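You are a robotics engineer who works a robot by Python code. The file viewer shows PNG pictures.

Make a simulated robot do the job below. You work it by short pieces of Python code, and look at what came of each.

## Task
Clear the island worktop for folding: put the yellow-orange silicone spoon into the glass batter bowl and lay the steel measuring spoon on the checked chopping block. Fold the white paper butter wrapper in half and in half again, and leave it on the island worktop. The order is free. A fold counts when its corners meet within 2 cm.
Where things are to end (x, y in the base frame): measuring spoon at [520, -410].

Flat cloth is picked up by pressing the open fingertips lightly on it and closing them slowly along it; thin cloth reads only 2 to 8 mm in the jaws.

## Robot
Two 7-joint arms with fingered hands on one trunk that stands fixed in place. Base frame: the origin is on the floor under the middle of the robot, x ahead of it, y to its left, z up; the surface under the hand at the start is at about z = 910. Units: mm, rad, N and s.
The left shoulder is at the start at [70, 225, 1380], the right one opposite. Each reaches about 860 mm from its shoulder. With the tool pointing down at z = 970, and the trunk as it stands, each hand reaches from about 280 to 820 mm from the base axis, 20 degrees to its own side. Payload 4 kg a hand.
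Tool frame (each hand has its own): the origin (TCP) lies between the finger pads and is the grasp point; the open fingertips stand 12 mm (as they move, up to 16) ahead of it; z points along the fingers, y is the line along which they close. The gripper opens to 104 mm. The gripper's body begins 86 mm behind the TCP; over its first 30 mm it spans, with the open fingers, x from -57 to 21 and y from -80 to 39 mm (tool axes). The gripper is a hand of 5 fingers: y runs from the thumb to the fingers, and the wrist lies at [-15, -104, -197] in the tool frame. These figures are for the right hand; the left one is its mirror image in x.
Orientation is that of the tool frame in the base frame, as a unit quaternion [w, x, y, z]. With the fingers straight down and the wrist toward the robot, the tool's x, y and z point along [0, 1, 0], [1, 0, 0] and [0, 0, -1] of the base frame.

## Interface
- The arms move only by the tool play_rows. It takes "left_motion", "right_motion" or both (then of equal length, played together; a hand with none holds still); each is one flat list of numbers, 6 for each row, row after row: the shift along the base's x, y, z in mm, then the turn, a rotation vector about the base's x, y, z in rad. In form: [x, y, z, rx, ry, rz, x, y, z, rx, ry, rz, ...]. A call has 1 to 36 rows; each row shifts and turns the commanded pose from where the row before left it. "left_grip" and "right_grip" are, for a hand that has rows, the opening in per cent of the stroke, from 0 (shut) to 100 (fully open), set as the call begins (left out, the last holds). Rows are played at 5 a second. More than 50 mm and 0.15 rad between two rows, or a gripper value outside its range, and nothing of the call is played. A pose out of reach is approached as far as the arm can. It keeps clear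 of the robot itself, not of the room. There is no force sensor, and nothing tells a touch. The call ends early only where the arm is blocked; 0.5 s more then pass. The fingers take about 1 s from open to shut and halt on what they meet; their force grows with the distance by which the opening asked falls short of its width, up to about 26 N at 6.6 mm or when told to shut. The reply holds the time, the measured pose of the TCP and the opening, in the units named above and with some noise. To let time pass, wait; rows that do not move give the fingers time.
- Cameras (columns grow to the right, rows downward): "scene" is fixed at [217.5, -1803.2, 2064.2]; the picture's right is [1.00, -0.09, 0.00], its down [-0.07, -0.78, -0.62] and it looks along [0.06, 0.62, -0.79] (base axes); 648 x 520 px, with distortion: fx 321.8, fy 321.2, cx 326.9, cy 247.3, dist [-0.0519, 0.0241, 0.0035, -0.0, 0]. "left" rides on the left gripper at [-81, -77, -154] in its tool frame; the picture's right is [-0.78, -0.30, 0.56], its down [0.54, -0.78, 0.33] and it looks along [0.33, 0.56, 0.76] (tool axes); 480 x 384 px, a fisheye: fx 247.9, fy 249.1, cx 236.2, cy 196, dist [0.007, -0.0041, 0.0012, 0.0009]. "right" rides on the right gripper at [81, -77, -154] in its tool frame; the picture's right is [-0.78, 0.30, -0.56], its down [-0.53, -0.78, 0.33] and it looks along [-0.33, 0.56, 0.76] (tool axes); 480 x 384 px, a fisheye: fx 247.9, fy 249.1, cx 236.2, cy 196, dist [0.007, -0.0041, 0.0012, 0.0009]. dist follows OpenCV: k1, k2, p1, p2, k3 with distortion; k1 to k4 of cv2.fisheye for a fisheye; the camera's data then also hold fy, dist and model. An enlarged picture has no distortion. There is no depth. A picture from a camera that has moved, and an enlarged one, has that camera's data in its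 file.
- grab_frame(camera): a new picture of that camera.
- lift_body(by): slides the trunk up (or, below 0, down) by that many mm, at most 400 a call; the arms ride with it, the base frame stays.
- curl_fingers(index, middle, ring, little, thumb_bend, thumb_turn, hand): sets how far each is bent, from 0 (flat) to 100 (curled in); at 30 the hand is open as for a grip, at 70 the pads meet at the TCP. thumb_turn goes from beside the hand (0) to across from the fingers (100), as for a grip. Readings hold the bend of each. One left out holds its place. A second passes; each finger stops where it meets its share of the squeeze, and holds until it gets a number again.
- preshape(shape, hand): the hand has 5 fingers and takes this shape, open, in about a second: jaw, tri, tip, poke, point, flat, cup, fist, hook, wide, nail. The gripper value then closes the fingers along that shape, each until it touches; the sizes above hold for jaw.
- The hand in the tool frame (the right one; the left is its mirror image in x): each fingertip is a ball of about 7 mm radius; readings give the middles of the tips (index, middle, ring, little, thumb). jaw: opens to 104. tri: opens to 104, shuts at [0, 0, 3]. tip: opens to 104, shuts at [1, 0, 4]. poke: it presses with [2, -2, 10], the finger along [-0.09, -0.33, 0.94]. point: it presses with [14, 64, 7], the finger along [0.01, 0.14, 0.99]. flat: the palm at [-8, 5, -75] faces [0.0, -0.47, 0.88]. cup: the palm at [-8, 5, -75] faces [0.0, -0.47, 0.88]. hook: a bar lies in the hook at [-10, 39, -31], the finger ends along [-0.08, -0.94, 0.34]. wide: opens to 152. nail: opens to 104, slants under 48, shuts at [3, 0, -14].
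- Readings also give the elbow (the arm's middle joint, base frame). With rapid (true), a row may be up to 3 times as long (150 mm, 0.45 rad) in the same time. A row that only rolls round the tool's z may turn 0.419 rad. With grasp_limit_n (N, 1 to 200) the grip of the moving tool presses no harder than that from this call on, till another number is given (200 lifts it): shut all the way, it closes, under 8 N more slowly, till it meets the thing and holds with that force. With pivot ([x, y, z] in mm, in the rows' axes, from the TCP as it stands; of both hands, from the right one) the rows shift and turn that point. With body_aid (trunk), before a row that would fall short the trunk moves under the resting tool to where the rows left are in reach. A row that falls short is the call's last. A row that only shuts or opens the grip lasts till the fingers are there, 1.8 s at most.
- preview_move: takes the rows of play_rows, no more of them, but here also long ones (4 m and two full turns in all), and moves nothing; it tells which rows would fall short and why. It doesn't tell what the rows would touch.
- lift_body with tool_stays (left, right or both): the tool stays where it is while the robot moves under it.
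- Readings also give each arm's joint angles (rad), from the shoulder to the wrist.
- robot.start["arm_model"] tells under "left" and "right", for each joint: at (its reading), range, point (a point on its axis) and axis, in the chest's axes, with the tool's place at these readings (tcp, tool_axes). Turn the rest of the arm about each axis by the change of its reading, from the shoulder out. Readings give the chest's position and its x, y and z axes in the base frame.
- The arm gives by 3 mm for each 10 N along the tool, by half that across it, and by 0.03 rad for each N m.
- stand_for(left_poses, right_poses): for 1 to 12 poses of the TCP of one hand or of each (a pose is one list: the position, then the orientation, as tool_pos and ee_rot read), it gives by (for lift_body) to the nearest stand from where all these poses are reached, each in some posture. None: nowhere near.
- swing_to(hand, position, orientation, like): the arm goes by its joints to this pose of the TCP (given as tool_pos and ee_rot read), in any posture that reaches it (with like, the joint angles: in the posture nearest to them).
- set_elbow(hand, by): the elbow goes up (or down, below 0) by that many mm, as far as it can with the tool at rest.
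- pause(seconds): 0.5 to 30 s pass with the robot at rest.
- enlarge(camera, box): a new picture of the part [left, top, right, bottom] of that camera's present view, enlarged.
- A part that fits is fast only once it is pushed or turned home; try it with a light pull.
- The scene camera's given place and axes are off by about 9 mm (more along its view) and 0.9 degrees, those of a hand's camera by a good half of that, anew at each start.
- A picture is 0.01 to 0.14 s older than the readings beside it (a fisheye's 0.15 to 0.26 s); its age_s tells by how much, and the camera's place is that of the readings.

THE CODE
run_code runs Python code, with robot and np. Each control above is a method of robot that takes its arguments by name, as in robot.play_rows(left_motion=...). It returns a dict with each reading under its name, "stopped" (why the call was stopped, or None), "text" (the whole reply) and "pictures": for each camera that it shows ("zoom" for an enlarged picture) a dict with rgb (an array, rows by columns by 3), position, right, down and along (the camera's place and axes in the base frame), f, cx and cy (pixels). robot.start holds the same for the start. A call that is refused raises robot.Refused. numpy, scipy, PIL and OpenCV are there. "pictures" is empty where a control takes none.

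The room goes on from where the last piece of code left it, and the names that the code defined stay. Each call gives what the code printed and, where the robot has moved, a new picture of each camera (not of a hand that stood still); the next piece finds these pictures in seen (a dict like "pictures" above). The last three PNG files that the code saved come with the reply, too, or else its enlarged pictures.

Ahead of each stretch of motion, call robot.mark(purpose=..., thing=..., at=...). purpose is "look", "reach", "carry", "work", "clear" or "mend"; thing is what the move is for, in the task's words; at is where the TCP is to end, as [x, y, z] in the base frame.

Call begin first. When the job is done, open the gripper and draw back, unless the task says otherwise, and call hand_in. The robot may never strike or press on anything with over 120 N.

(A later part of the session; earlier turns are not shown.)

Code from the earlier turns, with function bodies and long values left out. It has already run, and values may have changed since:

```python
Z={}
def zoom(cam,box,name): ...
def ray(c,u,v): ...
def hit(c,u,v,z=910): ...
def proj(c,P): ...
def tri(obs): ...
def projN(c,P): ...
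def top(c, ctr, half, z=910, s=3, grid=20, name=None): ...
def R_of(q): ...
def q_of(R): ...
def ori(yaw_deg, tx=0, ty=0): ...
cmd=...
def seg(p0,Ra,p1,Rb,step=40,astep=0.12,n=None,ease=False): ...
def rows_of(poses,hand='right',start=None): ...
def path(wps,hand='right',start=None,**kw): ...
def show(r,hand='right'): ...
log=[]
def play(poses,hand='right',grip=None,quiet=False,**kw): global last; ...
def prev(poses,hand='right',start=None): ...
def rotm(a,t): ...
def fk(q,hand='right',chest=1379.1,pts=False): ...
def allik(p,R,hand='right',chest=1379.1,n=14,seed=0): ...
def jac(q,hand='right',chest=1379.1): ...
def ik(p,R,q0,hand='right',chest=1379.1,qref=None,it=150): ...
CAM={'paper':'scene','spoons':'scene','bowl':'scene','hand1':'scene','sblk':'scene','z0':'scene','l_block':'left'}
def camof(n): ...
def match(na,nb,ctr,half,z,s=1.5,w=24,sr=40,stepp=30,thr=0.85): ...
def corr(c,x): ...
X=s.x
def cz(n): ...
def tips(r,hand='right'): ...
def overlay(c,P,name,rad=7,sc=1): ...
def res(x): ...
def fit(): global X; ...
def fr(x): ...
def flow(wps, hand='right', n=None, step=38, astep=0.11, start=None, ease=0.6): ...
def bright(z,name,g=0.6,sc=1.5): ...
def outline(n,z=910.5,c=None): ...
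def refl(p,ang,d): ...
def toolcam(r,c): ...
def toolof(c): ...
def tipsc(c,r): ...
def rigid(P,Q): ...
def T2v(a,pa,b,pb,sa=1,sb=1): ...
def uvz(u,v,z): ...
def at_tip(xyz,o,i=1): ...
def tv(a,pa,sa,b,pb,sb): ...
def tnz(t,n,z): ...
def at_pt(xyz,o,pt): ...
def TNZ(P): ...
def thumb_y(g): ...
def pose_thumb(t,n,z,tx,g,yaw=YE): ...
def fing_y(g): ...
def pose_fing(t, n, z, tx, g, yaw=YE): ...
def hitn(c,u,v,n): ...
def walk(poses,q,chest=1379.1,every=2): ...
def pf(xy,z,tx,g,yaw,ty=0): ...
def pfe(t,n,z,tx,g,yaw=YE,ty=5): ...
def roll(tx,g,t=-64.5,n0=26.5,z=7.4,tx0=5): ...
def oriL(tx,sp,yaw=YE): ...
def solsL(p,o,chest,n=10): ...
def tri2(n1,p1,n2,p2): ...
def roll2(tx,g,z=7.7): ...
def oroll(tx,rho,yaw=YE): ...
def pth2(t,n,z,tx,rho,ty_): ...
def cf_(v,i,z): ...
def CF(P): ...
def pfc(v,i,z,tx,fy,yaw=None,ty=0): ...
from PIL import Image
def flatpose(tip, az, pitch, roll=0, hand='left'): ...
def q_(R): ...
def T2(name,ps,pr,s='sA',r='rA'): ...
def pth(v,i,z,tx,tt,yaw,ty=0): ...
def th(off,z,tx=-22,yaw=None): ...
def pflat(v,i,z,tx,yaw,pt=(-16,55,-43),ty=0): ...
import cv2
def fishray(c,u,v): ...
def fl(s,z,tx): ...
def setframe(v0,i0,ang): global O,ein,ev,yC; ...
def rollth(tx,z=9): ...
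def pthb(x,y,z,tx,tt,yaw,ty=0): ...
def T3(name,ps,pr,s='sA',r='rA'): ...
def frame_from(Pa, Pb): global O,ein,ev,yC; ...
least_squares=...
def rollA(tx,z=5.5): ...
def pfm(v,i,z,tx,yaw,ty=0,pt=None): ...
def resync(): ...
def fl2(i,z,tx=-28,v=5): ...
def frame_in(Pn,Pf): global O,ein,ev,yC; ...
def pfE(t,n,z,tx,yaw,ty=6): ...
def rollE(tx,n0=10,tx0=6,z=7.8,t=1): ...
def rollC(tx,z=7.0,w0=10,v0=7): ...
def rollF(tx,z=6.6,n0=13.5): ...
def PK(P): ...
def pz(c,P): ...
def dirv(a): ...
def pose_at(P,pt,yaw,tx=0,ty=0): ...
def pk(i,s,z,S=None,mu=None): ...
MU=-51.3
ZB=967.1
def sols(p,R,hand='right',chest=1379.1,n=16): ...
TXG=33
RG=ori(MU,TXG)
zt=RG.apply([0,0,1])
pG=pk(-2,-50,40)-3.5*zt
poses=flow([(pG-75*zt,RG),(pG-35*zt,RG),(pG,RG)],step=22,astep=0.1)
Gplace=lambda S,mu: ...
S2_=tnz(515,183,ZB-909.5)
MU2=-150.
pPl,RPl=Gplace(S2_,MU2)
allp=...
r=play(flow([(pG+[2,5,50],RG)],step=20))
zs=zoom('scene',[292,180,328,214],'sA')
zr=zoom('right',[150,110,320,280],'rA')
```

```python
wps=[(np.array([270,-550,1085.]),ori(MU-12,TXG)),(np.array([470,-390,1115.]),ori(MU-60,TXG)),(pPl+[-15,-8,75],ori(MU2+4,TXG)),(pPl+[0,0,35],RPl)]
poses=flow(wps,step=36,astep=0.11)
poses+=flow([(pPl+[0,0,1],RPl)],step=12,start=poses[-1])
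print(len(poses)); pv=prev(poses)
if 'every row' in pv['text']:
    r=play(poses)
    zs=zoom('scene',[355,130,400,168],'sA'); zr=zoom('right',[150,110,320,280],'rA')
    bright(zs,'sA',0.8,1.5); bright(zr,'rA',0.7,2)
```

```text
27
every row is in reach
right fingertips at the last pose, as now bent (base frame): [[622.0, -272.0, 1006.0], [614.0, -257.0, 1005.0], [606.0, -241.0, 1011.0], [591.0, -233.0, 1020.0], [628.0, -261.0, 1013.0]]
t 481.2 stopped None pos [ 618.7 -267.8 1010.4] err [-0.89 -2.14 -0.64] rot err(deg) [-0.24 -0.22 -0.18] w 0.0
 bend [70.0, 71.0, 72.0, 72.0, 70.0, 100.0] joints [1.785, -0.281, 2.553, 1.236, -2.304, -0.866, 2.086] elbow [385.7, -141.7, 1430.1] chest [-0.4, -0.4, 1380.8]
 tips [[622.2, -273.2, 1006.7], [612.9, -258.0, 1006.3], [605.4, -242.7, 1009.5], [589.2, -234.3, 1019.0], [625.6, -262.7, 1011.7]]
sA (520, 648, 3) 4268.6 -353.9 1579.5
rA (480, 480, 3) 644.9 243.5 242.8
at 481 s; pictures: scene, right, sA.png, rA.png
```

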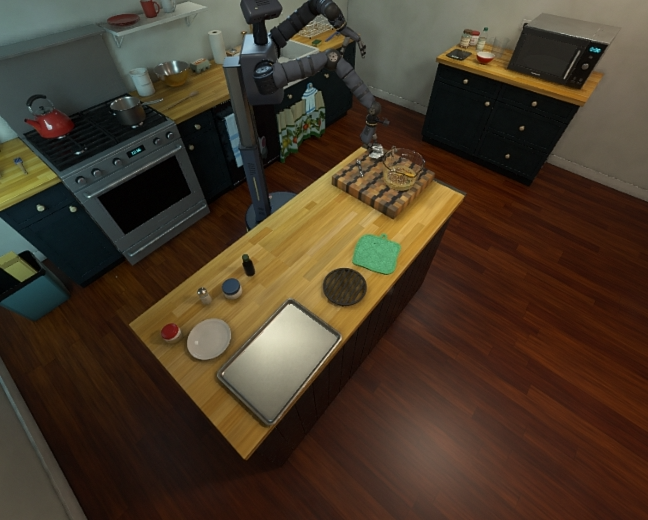

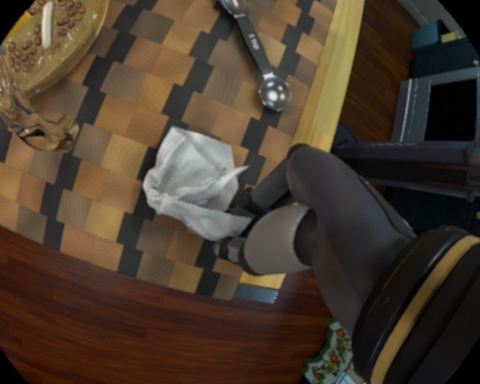

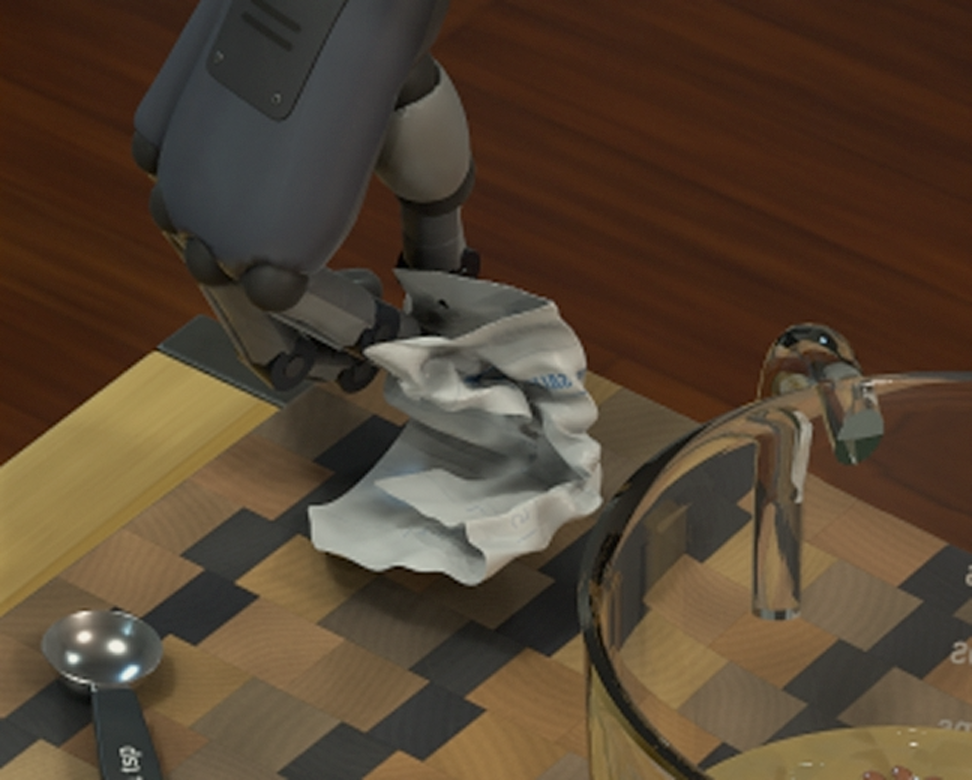

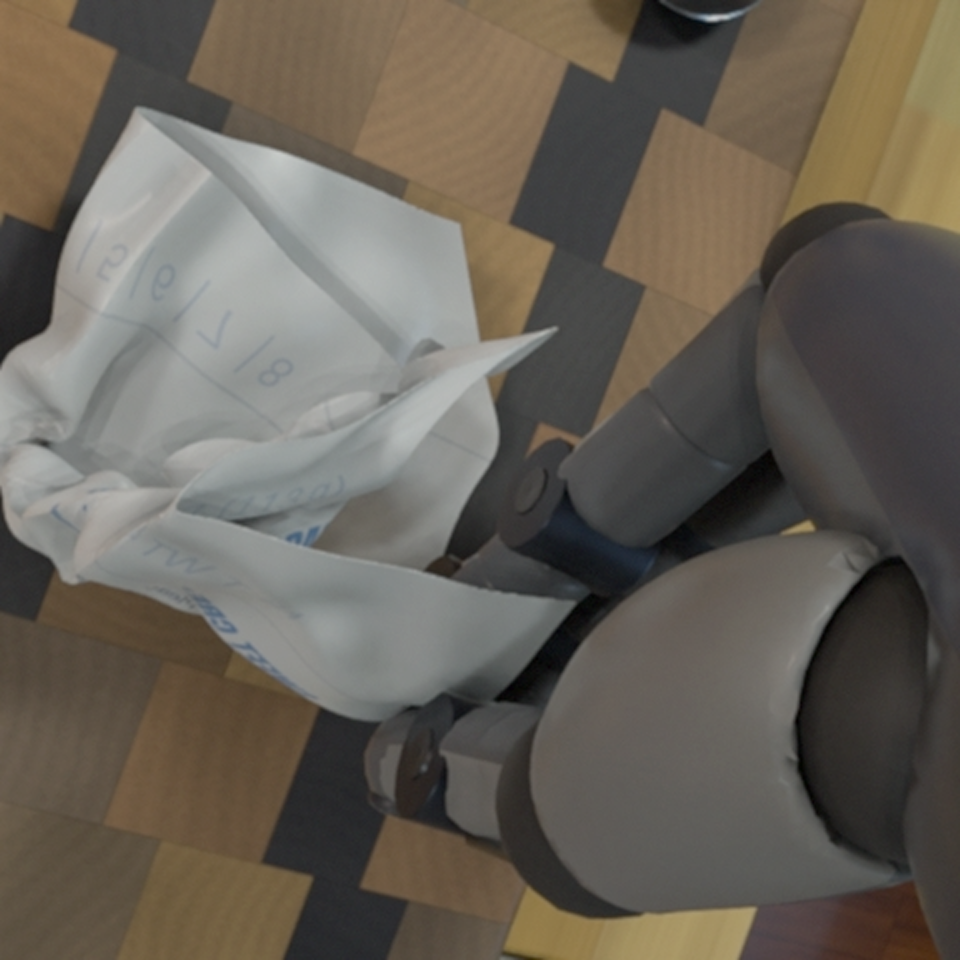

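```python
zt=RPl.apply([0,0,1]); p0_=cmd['right'][0]
robot.mark(purpose='clear',thing='butter wrapper',at=[float(x) for x in np.round(p0_-80*zt+[0,0,15])])
r=play([(p0_,RPl)],grip=28,quiet=True)
r=play(flow([(p0_-45*zt,RPl),(p0_-80*zt+[0,0,15],RPl)],step=22),grasp_limit_n=200)
zs=zoom('scene',[362,140,392,164],'sA'); zr=zoom('right',[160,130,290,260],'rA')
bright(zs,'sA',0.8,1.5); bright(zr,'rA',0.7,2)
```

```text
t 484.4 stopped None pos [ 579.4 -288.2 1093.3] err [-2.46 -0.76  0.17] rot err(deg) [-0.24 -0.22 -0.18] w 28.9
 bend [58.0, 59.0, 59.0, 59.0, 59.0, 100.0] joints [2.037, -0.311, 2.557, 1.511, -2.311, -0.89, 1.951] elbow [361.0, -134.8, 1504.7] chest [0.9, 0.4, 1377.9]
 tips [[568.2, -301.3, 1077.8], [559.2, -286.1, 1078.2], [549.3, -273.9, 1081.1], [534.7, -264.8, 1089.7], [596.6, -278.1, 1102.5]]
sA (520, 648, 3) 4795.6 -429.3 1696.2
rA (480, 480, 3) 870.8 282.8 243.6
at 484 s; pictures: scene, right, sA.png, rA.png
```

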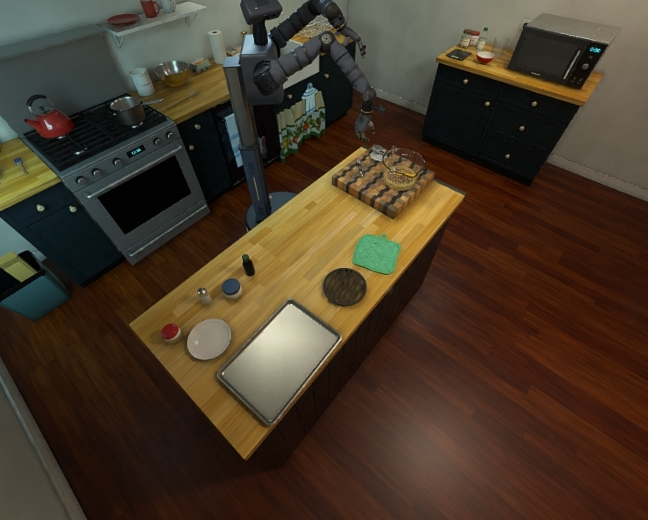

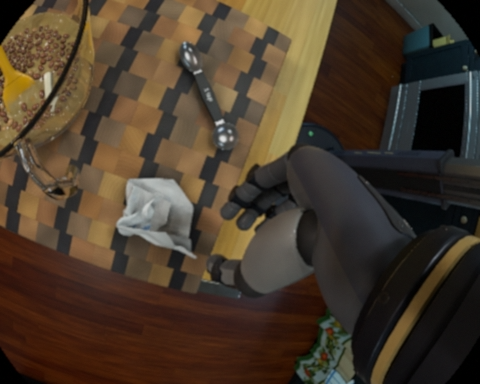

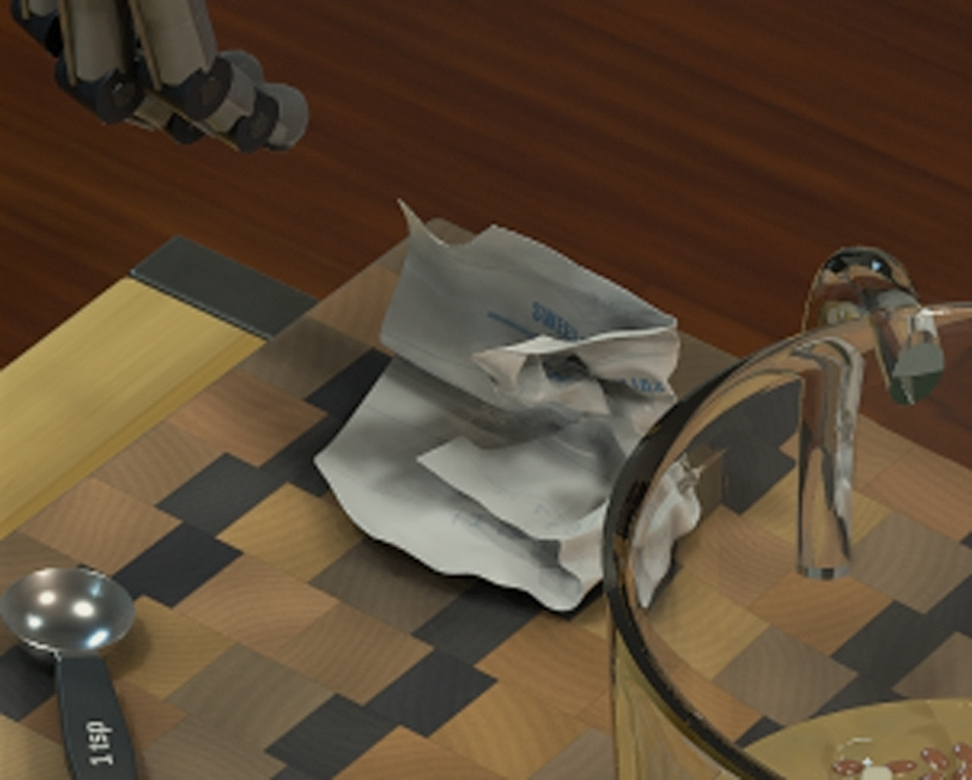

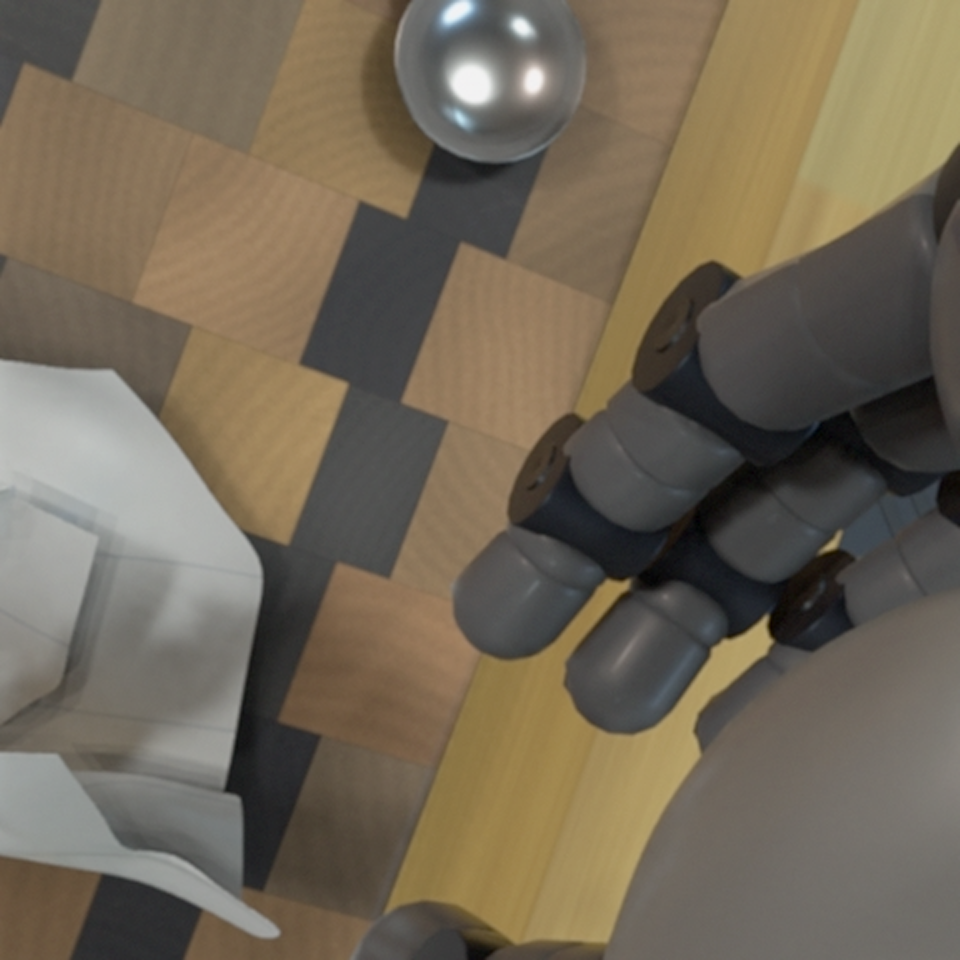

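```python
zr=zoom('right',[110,168,206,264],'rA'); bright(zr,'rA',0.7,2)
Z['rTop']=zr; Z['sTop']=Z['sA']
```

```text
rA (480, 480, 3) 1066.1 610.7 141.9
at 484 s; pictures: rA.png
```

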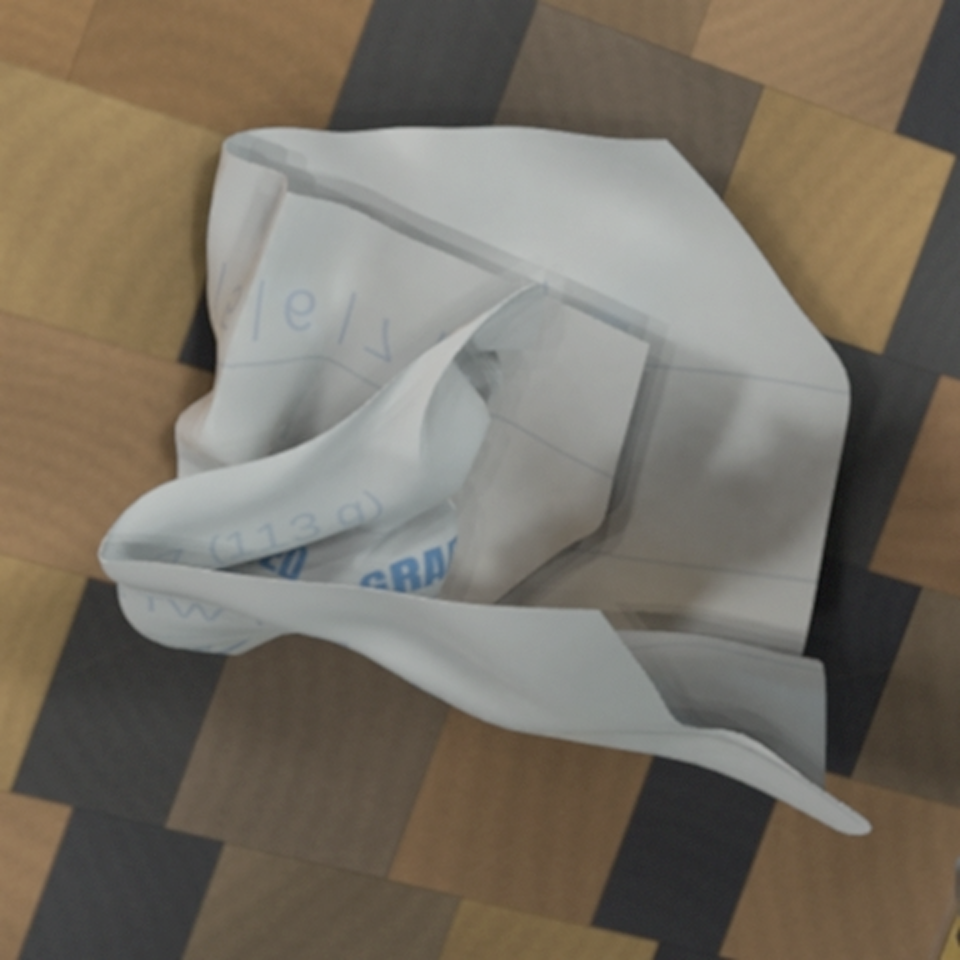

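```python
SP=S2_.copy(); MU=-150.
def PK(P,S=None,mu=None):
    S=SP if S is None else S; mu=MU if mu is None else mu
    d=np.array(P)-S; return np.array([d@dirv(mu),d@dirv(mu+90),d[2]])
def T4(name,ps,pr,s='sA',r='rA',sa=1.5,sb=2):
    P,e=tv(s,ps,sa,r,pr,sb); print(name,np.round(P,1),'pk',np.round(PK(P),1),e); return P
K0={}
for nm,ps,pr_ in [('apex',(568,608),(228,143)),('strip',(560,541),(287,180)),('F',(418,460),(645,343)),('E',(462,437),(603,528)),('I',(362,528),(667,140)),('J',(314,460),(848,380)),('spine-',(390,357),(803,650)),('pleat',(380,340),(823,662)),('L',(400,200),(868,828)),('M',(445,245),(680,725)),('N',(495,226),(597,609)),('rc',(677,322),(100,555)),('A',(473,358),(545,287))]:
    K0[nm]=T4(nm,ps,pr_)
for px in [(210,240),(218,350),(210,395),(178,430),(180,475),(495,600)]:
    print(px,[np.round(PK(hit(cz('rA'),px[0]/2,px[1]/2,ZB+z))[:2]).tolist() for z in (3,10,17)])
print('F-I',np.linalg.norm(K0['F']-K0['I']),'A-N',np.linalg.norm(K0['A']-K0['N']))
```

```text
apex [ 644.2 -359.5  972.5] pk [25.5 43.6  5.4] 1.2
strip [ 639.8 -353.1  987.6] pk [26.2 35.8 20.5] 0.5
F [ 611.7 -315.2  986.1] pk [ 31.6 -11.   19. ] 0.7
E [ 628.2 -293.3  976.2] pk [  6.3 -21.8   9.1] 0.4
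I [ 595.7 -336.9  982.6] pk [56.2 -0.2 15.5] 0.9
J [ 590.3 -295.7  973.9] pk [ 40.3 -38.6   6.8] 0.7
spine- [ 613.2 -266.8  982.4] pk [  6.  -52.2  15.3] 1.3
pleat [ 611.  -265.1  986.3] pk [  7.1 -54.8  19.2] 0.8
L [ 614.2 -255.1 1019.6] pk [ -0.7 -61.9  52.5] 0.8
M [ 624.3 -278.  1021.2] pk [  2.  -36.9  54.1] 2.3
N [ 626.6 -301.7 1042.3] pk [ 11.9 -15.3  75.2] 0.8
rc [ 667.9 -328.2 1030.5] pk [-10.6  28.3  63.4] 0.4
A [ 616.8 -332.8 1027.2] pk [35.9  6.8 60.1] 1.1
(210, 240) [[12.0, 40.0], [14.0, 39.0], [15.0, 39.0]]
(218, 350) [[1.0, 31.0], [2.0, 31.0], [4.0, 31.0]]
(210, 395) [[-5.0, 29.0], [-3.0, 29.0], [-2.0, 29.0]]
(178, 430) [[-11.0, 30.0], [-9.0, 30.0], [-7.0, 30.0]]
(180, 475) [[-16.0, 26.0], [-14.0, 26.0], [-12.0, 26.0]]
(495, 600) [[-11.0, -16.0], [-9.0, -15.0], [-7.0, -14.0]]
F-I 27.120900057230898 A-N 35.91160600246419
at 484 s; pictures: none, as the robot has not moved
```

```python
old={'apex':(59,13),'I':(71,-38),'J':(43,-70),'F':(45,-41)}
A_=np.array(list(old.values()),float); B_=np.array([K0[k][:2] for k in old])
def fitframe(A_,B_):
    a=A_-A_.mean(0); b=B_-B_.mean(0)
    th=np.arctan2((a[:,0]*b[:,1]-a[:,1]*b[:,0]).sum(),(a*b).sum()); Rm=np.array([[np.cos(th),-np.sin(th)],[np.sin(th),np.cos(th)]])
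    o=B_.mean(0)-Rm@A_.mean(0); return np.array([o[0],o[1],ZB]),np.degrees(th)
SP,MU=fitframe(A_,B_); print(SP,MU)
for k,P in K0.items(): print(k,np.round(PK(P)),np.round(TNZ(P)[:2]))
robot.mark(purpose='reach',thing='butter wrapper',at=[530.,-330.,1060.])
r=robot.curl_fingers(index=10,middle=100,ring=100,little=100,thumb_bend=15,thumb_turn=65,hand='right'); last=r; log.append(r)
r=robot.curl_fingers(index=100,middle=12,ring=12,little=100,thumb_bend=15,thumb_turn=65,hand='left'); last=r; log.append(r)
print(r['text'])
```

```text
[ 671.27 -306.12  967.1 ] -129.2342818102663
apex [58. 13.  5.] [479. 219.]
strip [56.  5. 20.] [481. 211.]
F [ 45. -40.  19.] [487. 164.]
E [ 17. -41.   9.] [514. 160.]
I [ 72. -39.  16.] [461. 168.]
J [ 43. -69.   7.] [486. 135.]
spine- [  6. -70.  15.] [522. 131.]
pleat [  6. -73.  19.] [522. 128.]
L [ -3. -76.  53.] [531. 123.]
M [  8. -54.  54.] [522. 147.]
N [ 25. -37.  75.] [507. 165.]
rc [19. 11. 63.] [518. 213.]
A [ 55. -25.  60.] [479. 180.]
time: 486.9
left_tool_pos: [502.3, -27.9, 1401.0]
left_ee_rot: [0.0, 0.707, 0.707, 0.0]
left_gripper_width: 78.9
left_shape: fingers
left_bend: [68.0, 12.0, 12.0, 68.0, 16.0, 69.0]
left_fingertips: [[-7.0, 8.9, 3.8], [10.6, 88.8, -5.9], [30.0, 84.1, -11.7], [42.0, 10.1, -10.1], [-51.2, -72.0, -15.5]]
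left_joint angles: [2.126, 0.257, -1.529, 1.662, 1.485, -1.597, 1.403]
left_elbow: [345.5, 287.3, 1549.9]
right_tool_pos: [581.1, -287.5, 1093.9]
right_ee_rot: [-0.245, 0.83, -0.48, 0.145]
right_gripper_width: 147.2
right_shape: fingers
right_bend: [9.0, 93.0, 93.0, 90.0, 22.0, 63.0]
right_fingertips: [[9.9, 86.3, -12.8], [-10.6, -17.4, -44.7], [-23.1, -21.5, -49.1], [-32.3, -19.9, -47.8], [51.7, -71.4, -15.3]]
right_joint angles: [2.037, -0.312, 2.559, 1.515, -2.309, -0.89, 1.951]
right_elbow: [363.5, -133.5, 1505.2]
trunk travel left (down, up): [-875.0, 65.0]
chest position: [0.9, 0.6, 1377.9]
chest axes: [[1.0, 0.0, -0.0002], [0.0, 1.0, 0.0], [0.0002, 0.0, 1.0]]
at 487 s; pictures: scene, right, left
```

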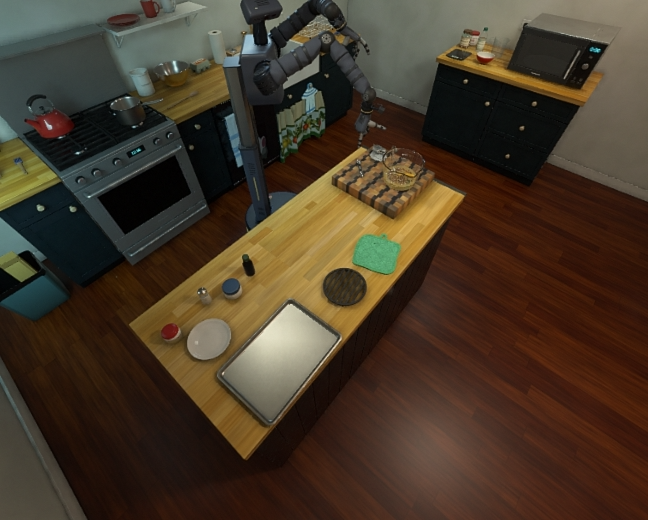

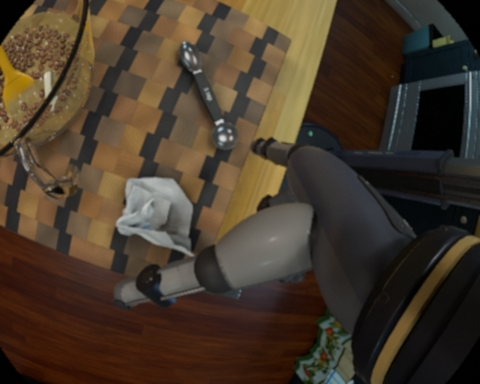

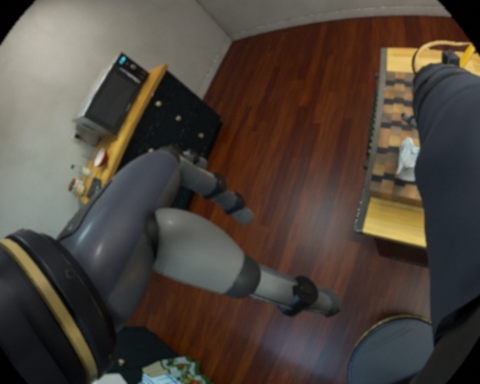

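```python
from scipy.optimize import brentq
LM=np.array([10.6,88.8,-5.9]); LR=np.array([30.0,84.1,-11.7]); LP=(LM+LR)/2; RI=np.array([9.9,86.3,-12.8])
def Lori(yaw,tx):
    ty=brentq(lambda t: ori(yaw,tx,t).apply(LM-LR)[2],-45,45); return ori(yaw,tx,ty)
def Lpose(P,yaw,tx=0): R=Lori(yaw,tx); return (np.array(P,float)-R.apply(LP),R)
def Rpose(P,yaw,tx=12,ty=0): return pose_at(P,RI,yaw,tx,ty)
def pad(a,n,front=False): return ([a[0]]*(n-len(a))+a) if front else (a+[a[-1]]*(n-len(a)))
def play2(L,Rr,preview=False,**kw):
    global last
    a=dict(left_motion=rows_of(L,'left'),right_motion=rows_of(Rr,'right'))
    if preview: r=robot.preview_move(**a); print(r['text']); return r
    r=robot.play_rows(**a,**kw); cmd['left']=[np.array(L[-1][0],float),L[-1][1]]; cmd['right']=[np.array(Rr[-1][0],float),Rr[-1][1]]
    last=r; log.append(r); show(r,'left'); show(r,'right')
    if r['stopped']: print('STOPPED',r['text'])
    return r
cmd['left']=[np.array([502.3,-27.9,1401.0]),cmd['left'][1]]
Lpre=Lpose(pk(31,-88,55),MU+90,0)
print(Lpre[0], np.round(Lpre[1].apply(LM-LR),1))
Rwait=Rpose([560,-318,1050],26,12); print(Rwait[0])
Rw=[(np.array([535,-320,1125.]),ori(-95,25)),(np.array([500,-340,1105.]),ori(-30,15)),Rwait]
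Rposes=flow(Rw,step=36,astep=0.125); n=len(Rposes); print(n)
Lw=[(np.array([490,-60,1300.]),ori(-8,0)),(Lpre[0]+[-25,25,80],Lori(MU+96,0)),Lpre]
Lposes=flow(Lw,'left',n=n-10); Lposes=[tuple(cmd['left'])]*10+Lposes; print(len(Lposes))
pv=play2(Lposes,Rposes,preview=True)
```

```text
[ 502.64 -236.81 1019.48] [ -9.2 -18.7  -0. ]
[ 486.08 -365.07 1055.42]
30
30
every row is in reach
left fingertips at the last pose, as now bent (base frame): [[505.0, -249.0, 1018.0], [580.0, -284.0, 1022.0], [588.0, -265.0, 1022.0], [539.0, -210.0, 1018.0], [419.0, -226.0, 1049.0]]
right fingertips at the last pose, as now bent (base frame): [[559.0, -319.0, 1051.0], [483.0, -378.0, 1104.0], [486.0, -391.0, 1108.0], [491.0, -400.0, 1107.0], [403.0, -349.0, 1086.0]]
at 487 s; pictures: scene
```

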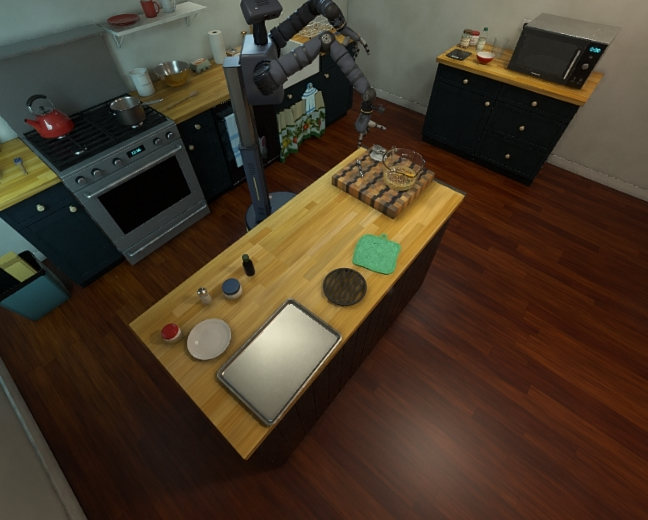

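```python
robot.mark(purpose='reach',thing='butter wrapper',at=[float(x) for x in np.round(Lpre[0])])
r=play2(Lposes,Rposes)
print(r['left_fingertips'],r['right_fingertips'])
```

```text
t 493.4 stopped None pos [ 502.3 -236.4 1019.1] err [-0.34  0.41 -0.38] rot err(deg) [-0.07  0.12 -0.13] w 76.1
 bend [100.0, 12.0, 12.0, 100.0, 10.0, 64.0] joints [1.229, -0.091, -1.677, 1.194, 1.004, -0.719, 0.888] elbow [377.1, 174.2, 1268.4] chest [-0.1, 0.2, 1379.2]
 tips [[505.6, -224.7, 1076.0], [578.6, -283.2, 1020.3], [587.7, -264.9, 1021.6], [529.0, -188.9, 1073.1], [418.5, -226.8, 1048.2]]
t 493.4 stopped None pos [ 486.5 -366.7 1055.1] err [ 0.42 -1.63 -0.32] rot err(deg) [0.11 0.03 0.12] w 147.4
 bend [9.0, 100.0, 100.0, 100.0, 22.0, 64.0] joints [2.061, -0.003, 2.548, 1.824, -1.445, -0.787, -2.238] elbow [368.3, -231.6, 1520.1] chest [-0.1, 0.2, 1379.2]
 tips [[560.3, -319.5, 1049.7], [495.7, -374.2, 1113.4], [500.6, -387.4, 1117.7], [506.1, -397.1, 1121.6], [403.9, -349.7, 1085.0]]
[[-5.7, -4.9, -57.7], [11.3, 88.7, -4.7], [30.0, 84.1, -11.7], [35.8, -9.5, -67.2], [-52.1, -70.9, -14.6]] [[9.9, 86.3, -12.8], [-10.7, -7.3, -58.1], [-24.7, -9.5, -62.0], [-35.8, -9.7, -66.0], [51.7, -71.4, -15.3]]
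at 493 s; pictures: scene, right, left
```

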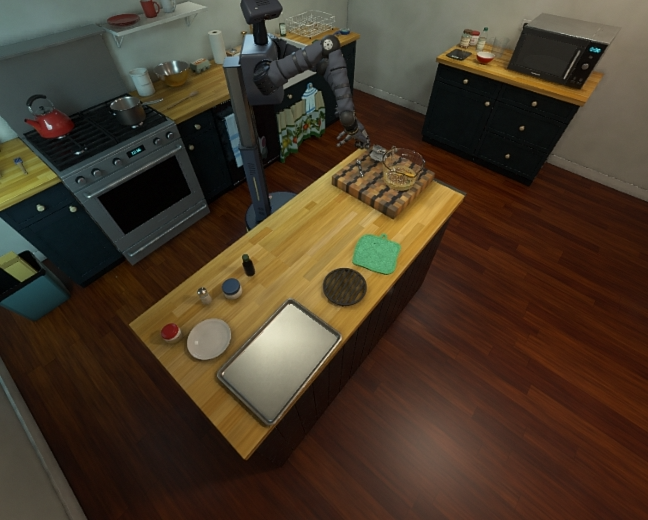

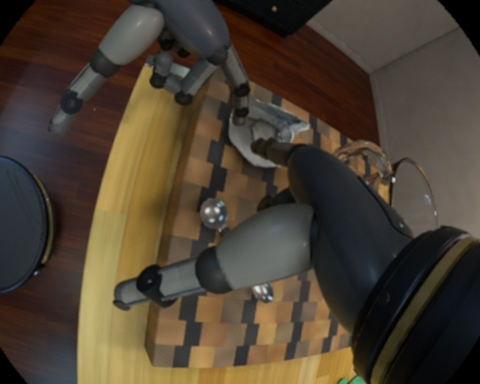

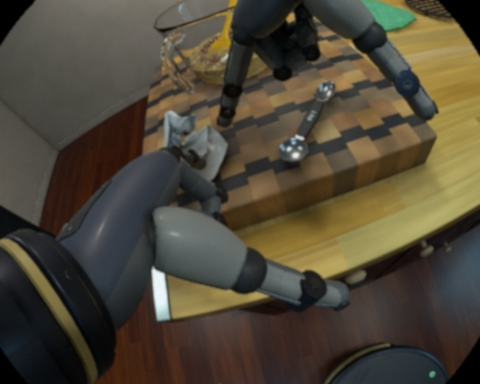

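```python
def mk(name,pts,g=0.7,sc=2,col=(255,0,0)):
    z=Z[name]; im=(255*(z['rgb']/255.)**g).astype('uint8'); im=np.ascontiguousarray(cv2.resize(im,None,fx=sc,fy=sc,interpolation=cv2.INTER_CUBIC))
    for P in pts:
        u,v=pz(cz(name),P)*sc; cv2.circle(im,(int(u),int(v)),6,col,2)
    Image.fromarray(im).save(name+'.png')
def look(pts=(),rb=[205,80,325,200],lb=[145,90,255,200],sb=[362,140,392,164]):
    if sb: zoom('scene',sb,'sA'); mk('sA',pts,0.8,1.5)
    if rb: zoom('right',rb,'rA'); mk('rA',pts)
    if lb: zoom('left',lb,'lA'); mk('lA',pts)
LM=np.array(last['left_fingertips'][1]); LR=np.array(last['left_fingertips'][2]); LP=(LM+LR)/2
pL,RL=Lpose(pk(31,-60,4),MU+90,0)
tg=[pL+RL.apply(LM),pL+RL.apply(LR)]; print(np.round([PK(t) for t in tg]))
look(tg+[K0['F'],K0['I'],K0['J']]+list(tips(last,'left')[1:3]))
```

```text
[[ 41. -58.   4.]
 [ 21. -62.   4.]]
sA (520, 648, 3) 4795.6 -429.3 1696.2
rA (480, 480, 3) 884.2 121.1 465.1
lA (480, 480, 3) 974.8 400.9 463.5
at 493 s; pictures: sA.png, rA.png, lA.png
```

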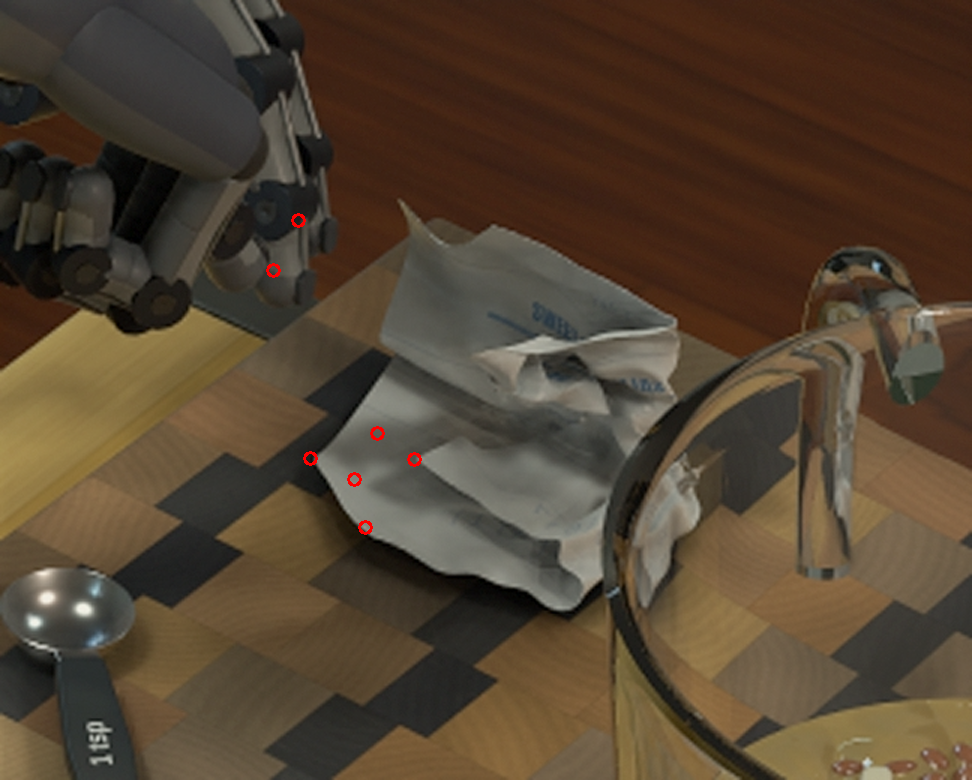

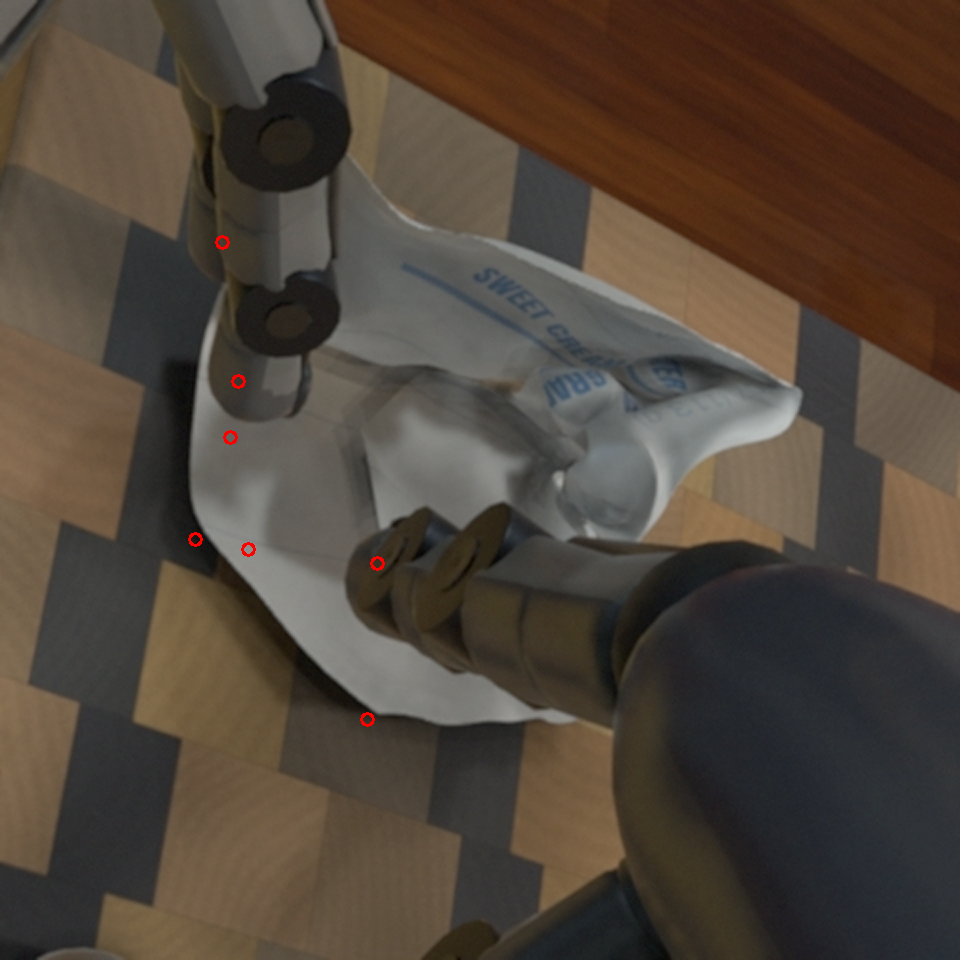

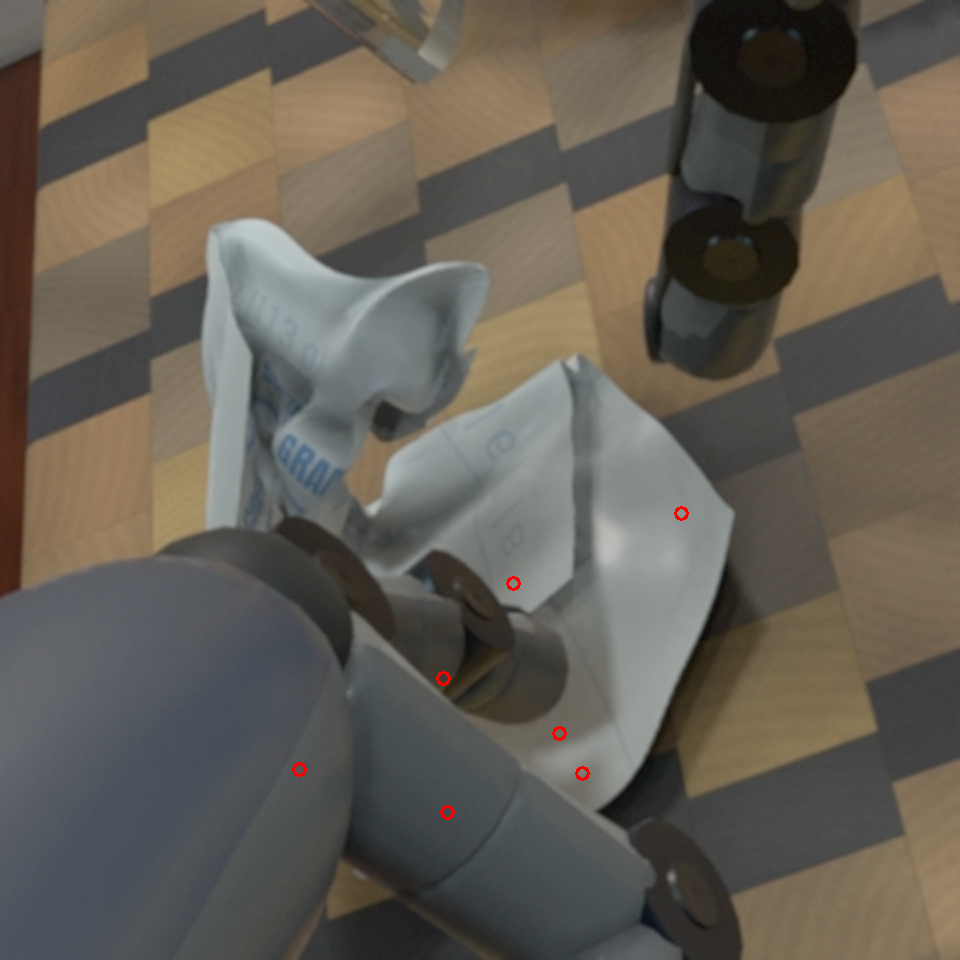

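```python
obsL=[(K0['F'],(572,580)),(K0['I'],(733,513)),(K0['apex'],(577,355)),(K0['A'],(487,268)),(K0['rc'],(214,232)),(tips(last,'left')[1],(517,668)),(tips(last,'right')[0],(716,325))]
XL0=X[12:18].copy()
def resL(x):
    c=corr(Z['lA'],x); out=[]
    for P,px in obsL:
        d=np.linalg.norm(P-c['position']); out+=list((pz(c,P)-np.array(px)/2)*d/c['f']/1.0)
    return np.r_[out,x[:3]/4.,x[3:]/0.008]
sol=least_squares(resL,XL0,x_scale=[1,1,1,.005,.005,.005]); print(XL0,np.round(sol.x,4).tolist(),np.round(sol.fun,1))
X[12:18]=sol.x
robot.mark(purpose='work',thing='butter wrapper',at=[float(x) for x in np.round(pL)])
posesL=flow([Lpose(pk(31,-66,26),MU+90,0),Lpose(pk(31,-60.5,11),MU+90,0),Lpose(pk(31,-60,4.5),MU+90,0)],'left',step=11)
print(len(posesL))
r=play(posesL,'left')
print(np.round([PK(t) for t in tips(r,'left')[1:3]],1))
look(list(tips(last,'left')[1:3]),lb=[165,110,275,220])
```

```text
[-1.99  3.16 -1.2  -0.    0.    0.  ] [-4.635, 0.2749, -3.3093, -0.0131, 0.0093, 0.0019] [-0.8 -0.9  0.1 -1.3  3.5  3.3 -0.   1.7 -1.5 -1.6 -0.1  0.7 -1.3 -1.8 -1.2  0.1 -0.8 -1.6  1.2  0.2]
7
t 495.2 stopped None pos [ 525.1 -255.6  974.2] err [ 0.89 -0.86  3.04] rot err(deg) [-0.27 -0.37  0.1 ] w 76.1
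 bend [100.0, 12.0, 11.0, 100.0, 10.0, 64.0] joints [1.086, -0.199, -1.583, 0.881, 1.122, -0.609, 0.579] elbow [352.3, 140.9, 1232.5] chest [-1.3, 1.3, 1380.7]
 tips [[530.3, -240.7, 1030.2], [602.4, -303.0, 977.1], [611.1, -284.6, 975.4], [553.4, -205.1, 1024.5], [442.3, -244.6, 1005.5]]
[[ 41.1 -55.3  10. ]
 [ 21.4 -60.2   8.3]]
sA (520, 648, 3) 4795.6 -429.3 1696.2
rA (480, 480, 3) 884.2 121.1 465.1
lA (480, 480, 3) 1016.7 312.5 377.4
at 496 s; pictures: scene, left, sA.png, rA.png, lA.png
```

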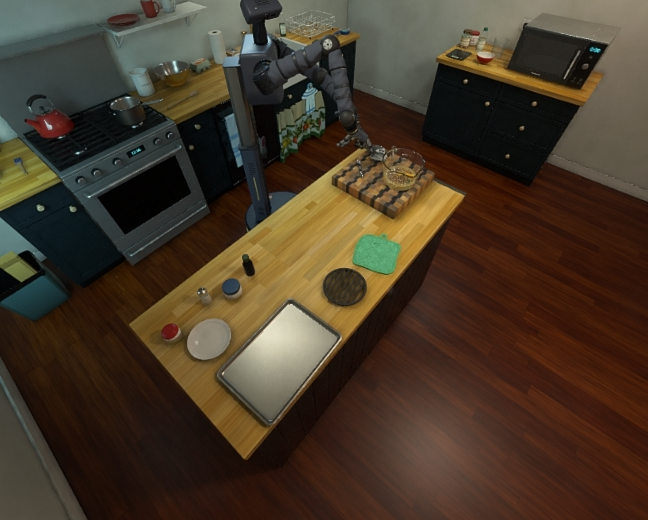

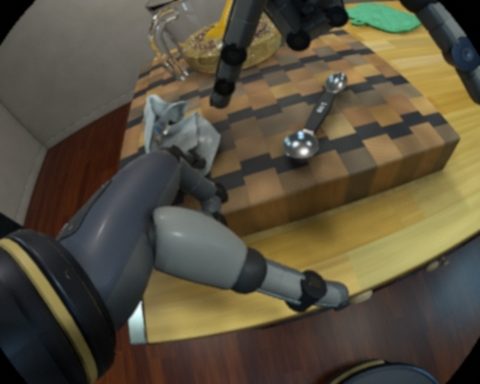

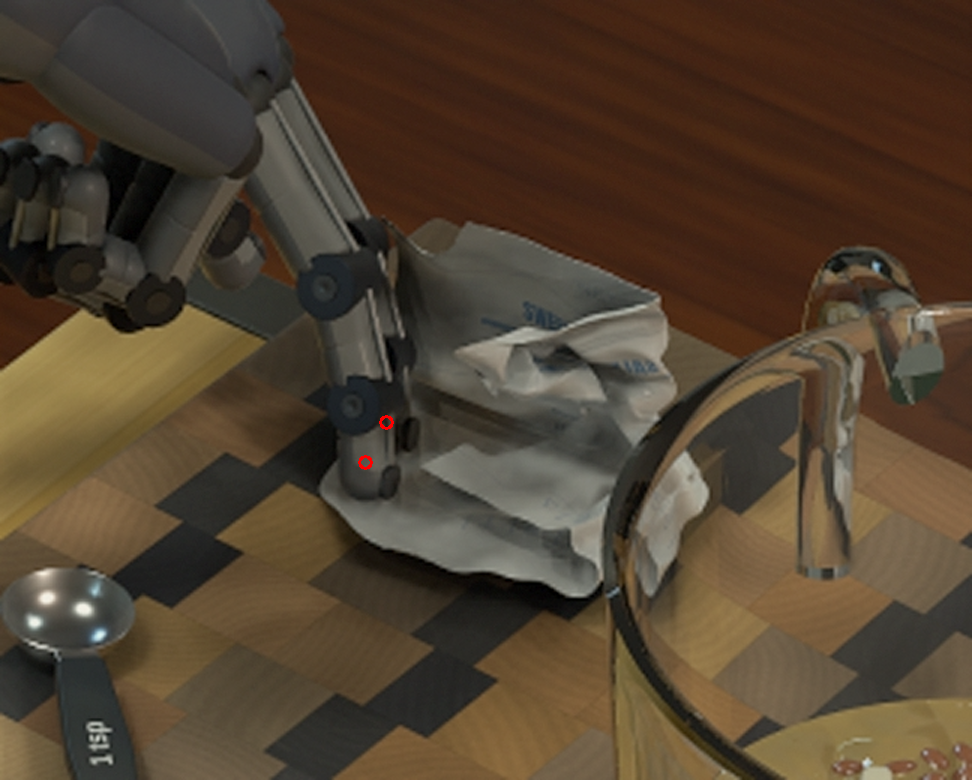

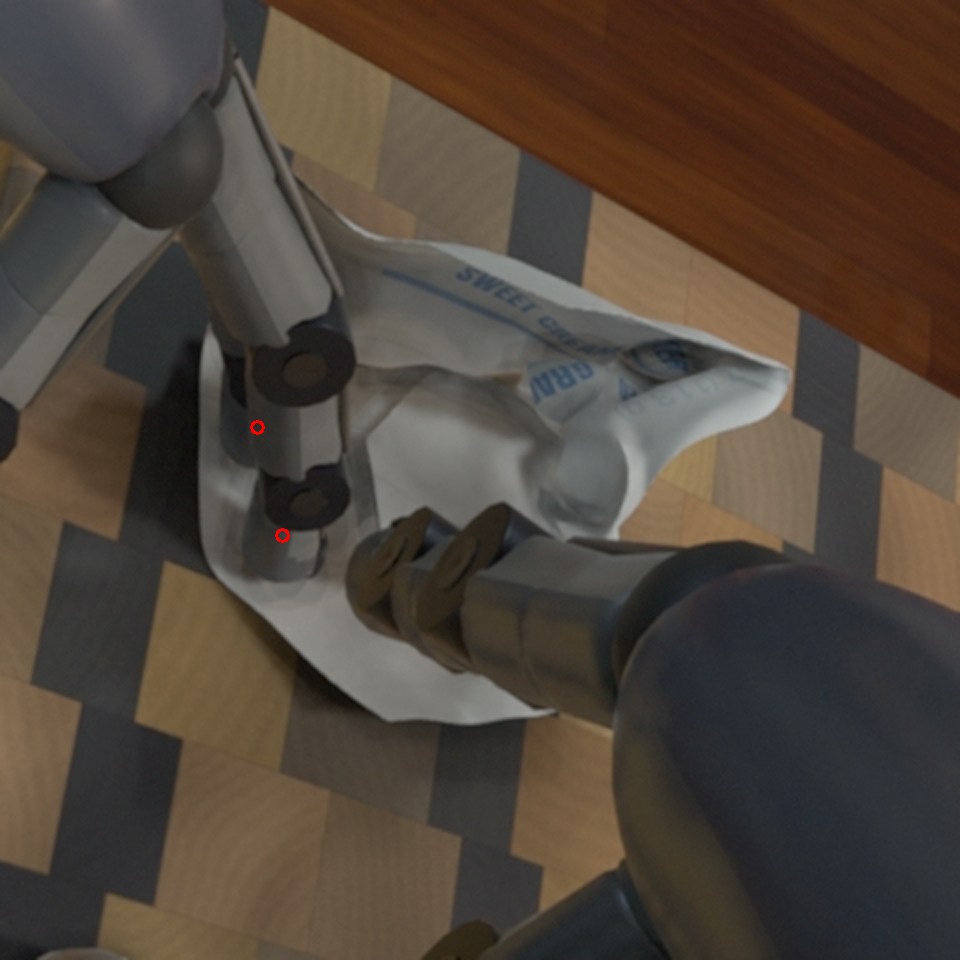

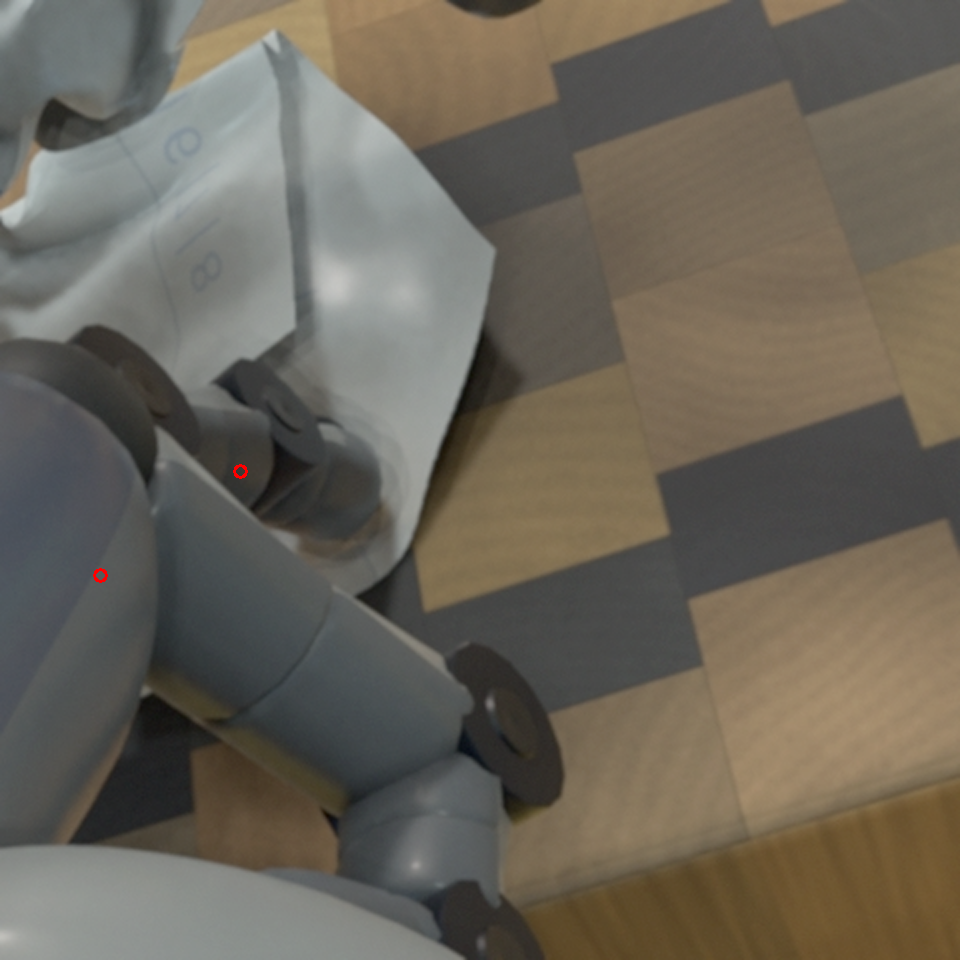

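```python
print(camof('lA'), X[12:18])
print(CAM if len(str(CAM))<600 else list(CAM)[:10])
```

```text
right [-4.64  0.27 -3.31 -0.01  0.01  0.  ]
['paper', 'spoons', 'bowl', 'hand1', 'sblk', 'z0', 'l_block', 'stips1', 'sms2', 'sms3']
at 496 s; pictures: none, as the robot has not moved
```

```python
print({k:CAM.get(k) for k in ['sA','sB','sW','rA','lA']})
CAM.update({'lA':'left','lB':'left','sB':'scene','sW':'scene','sTop':'scene'})
mk('lA',list(tips(last,'left')[1:3]))
P0_=pk(31,-60,4.5); P1_=np.array([617,-256,P0_[2]]); yL0=MU+90; yL1=-64.
posesL=flow([Lpose((P0_+P1_)/2,(yL0+yL1)/2,0),Lpose(P1_,yL1,0)],'left',step=14,astep=0.07)
print(len(posesL)); pv=prev(posesL,'left')
```

```text
{'sA': 'scene', 'sB': 'scene', 'sW': None, 'rA': 'right', 'lA': None}
9
every row is in reach
left fingertips at the last pose, as now bent (base frame): [[570.0, -177.0, 1028.0], [610.0, -263.0, 973.0], [626.0, -249.0, 971.0], [606.0, -154.0, 1021.0], [489.0, -143.0, 1004.0]]
at 496 s; pictures: scene, lA.png
```

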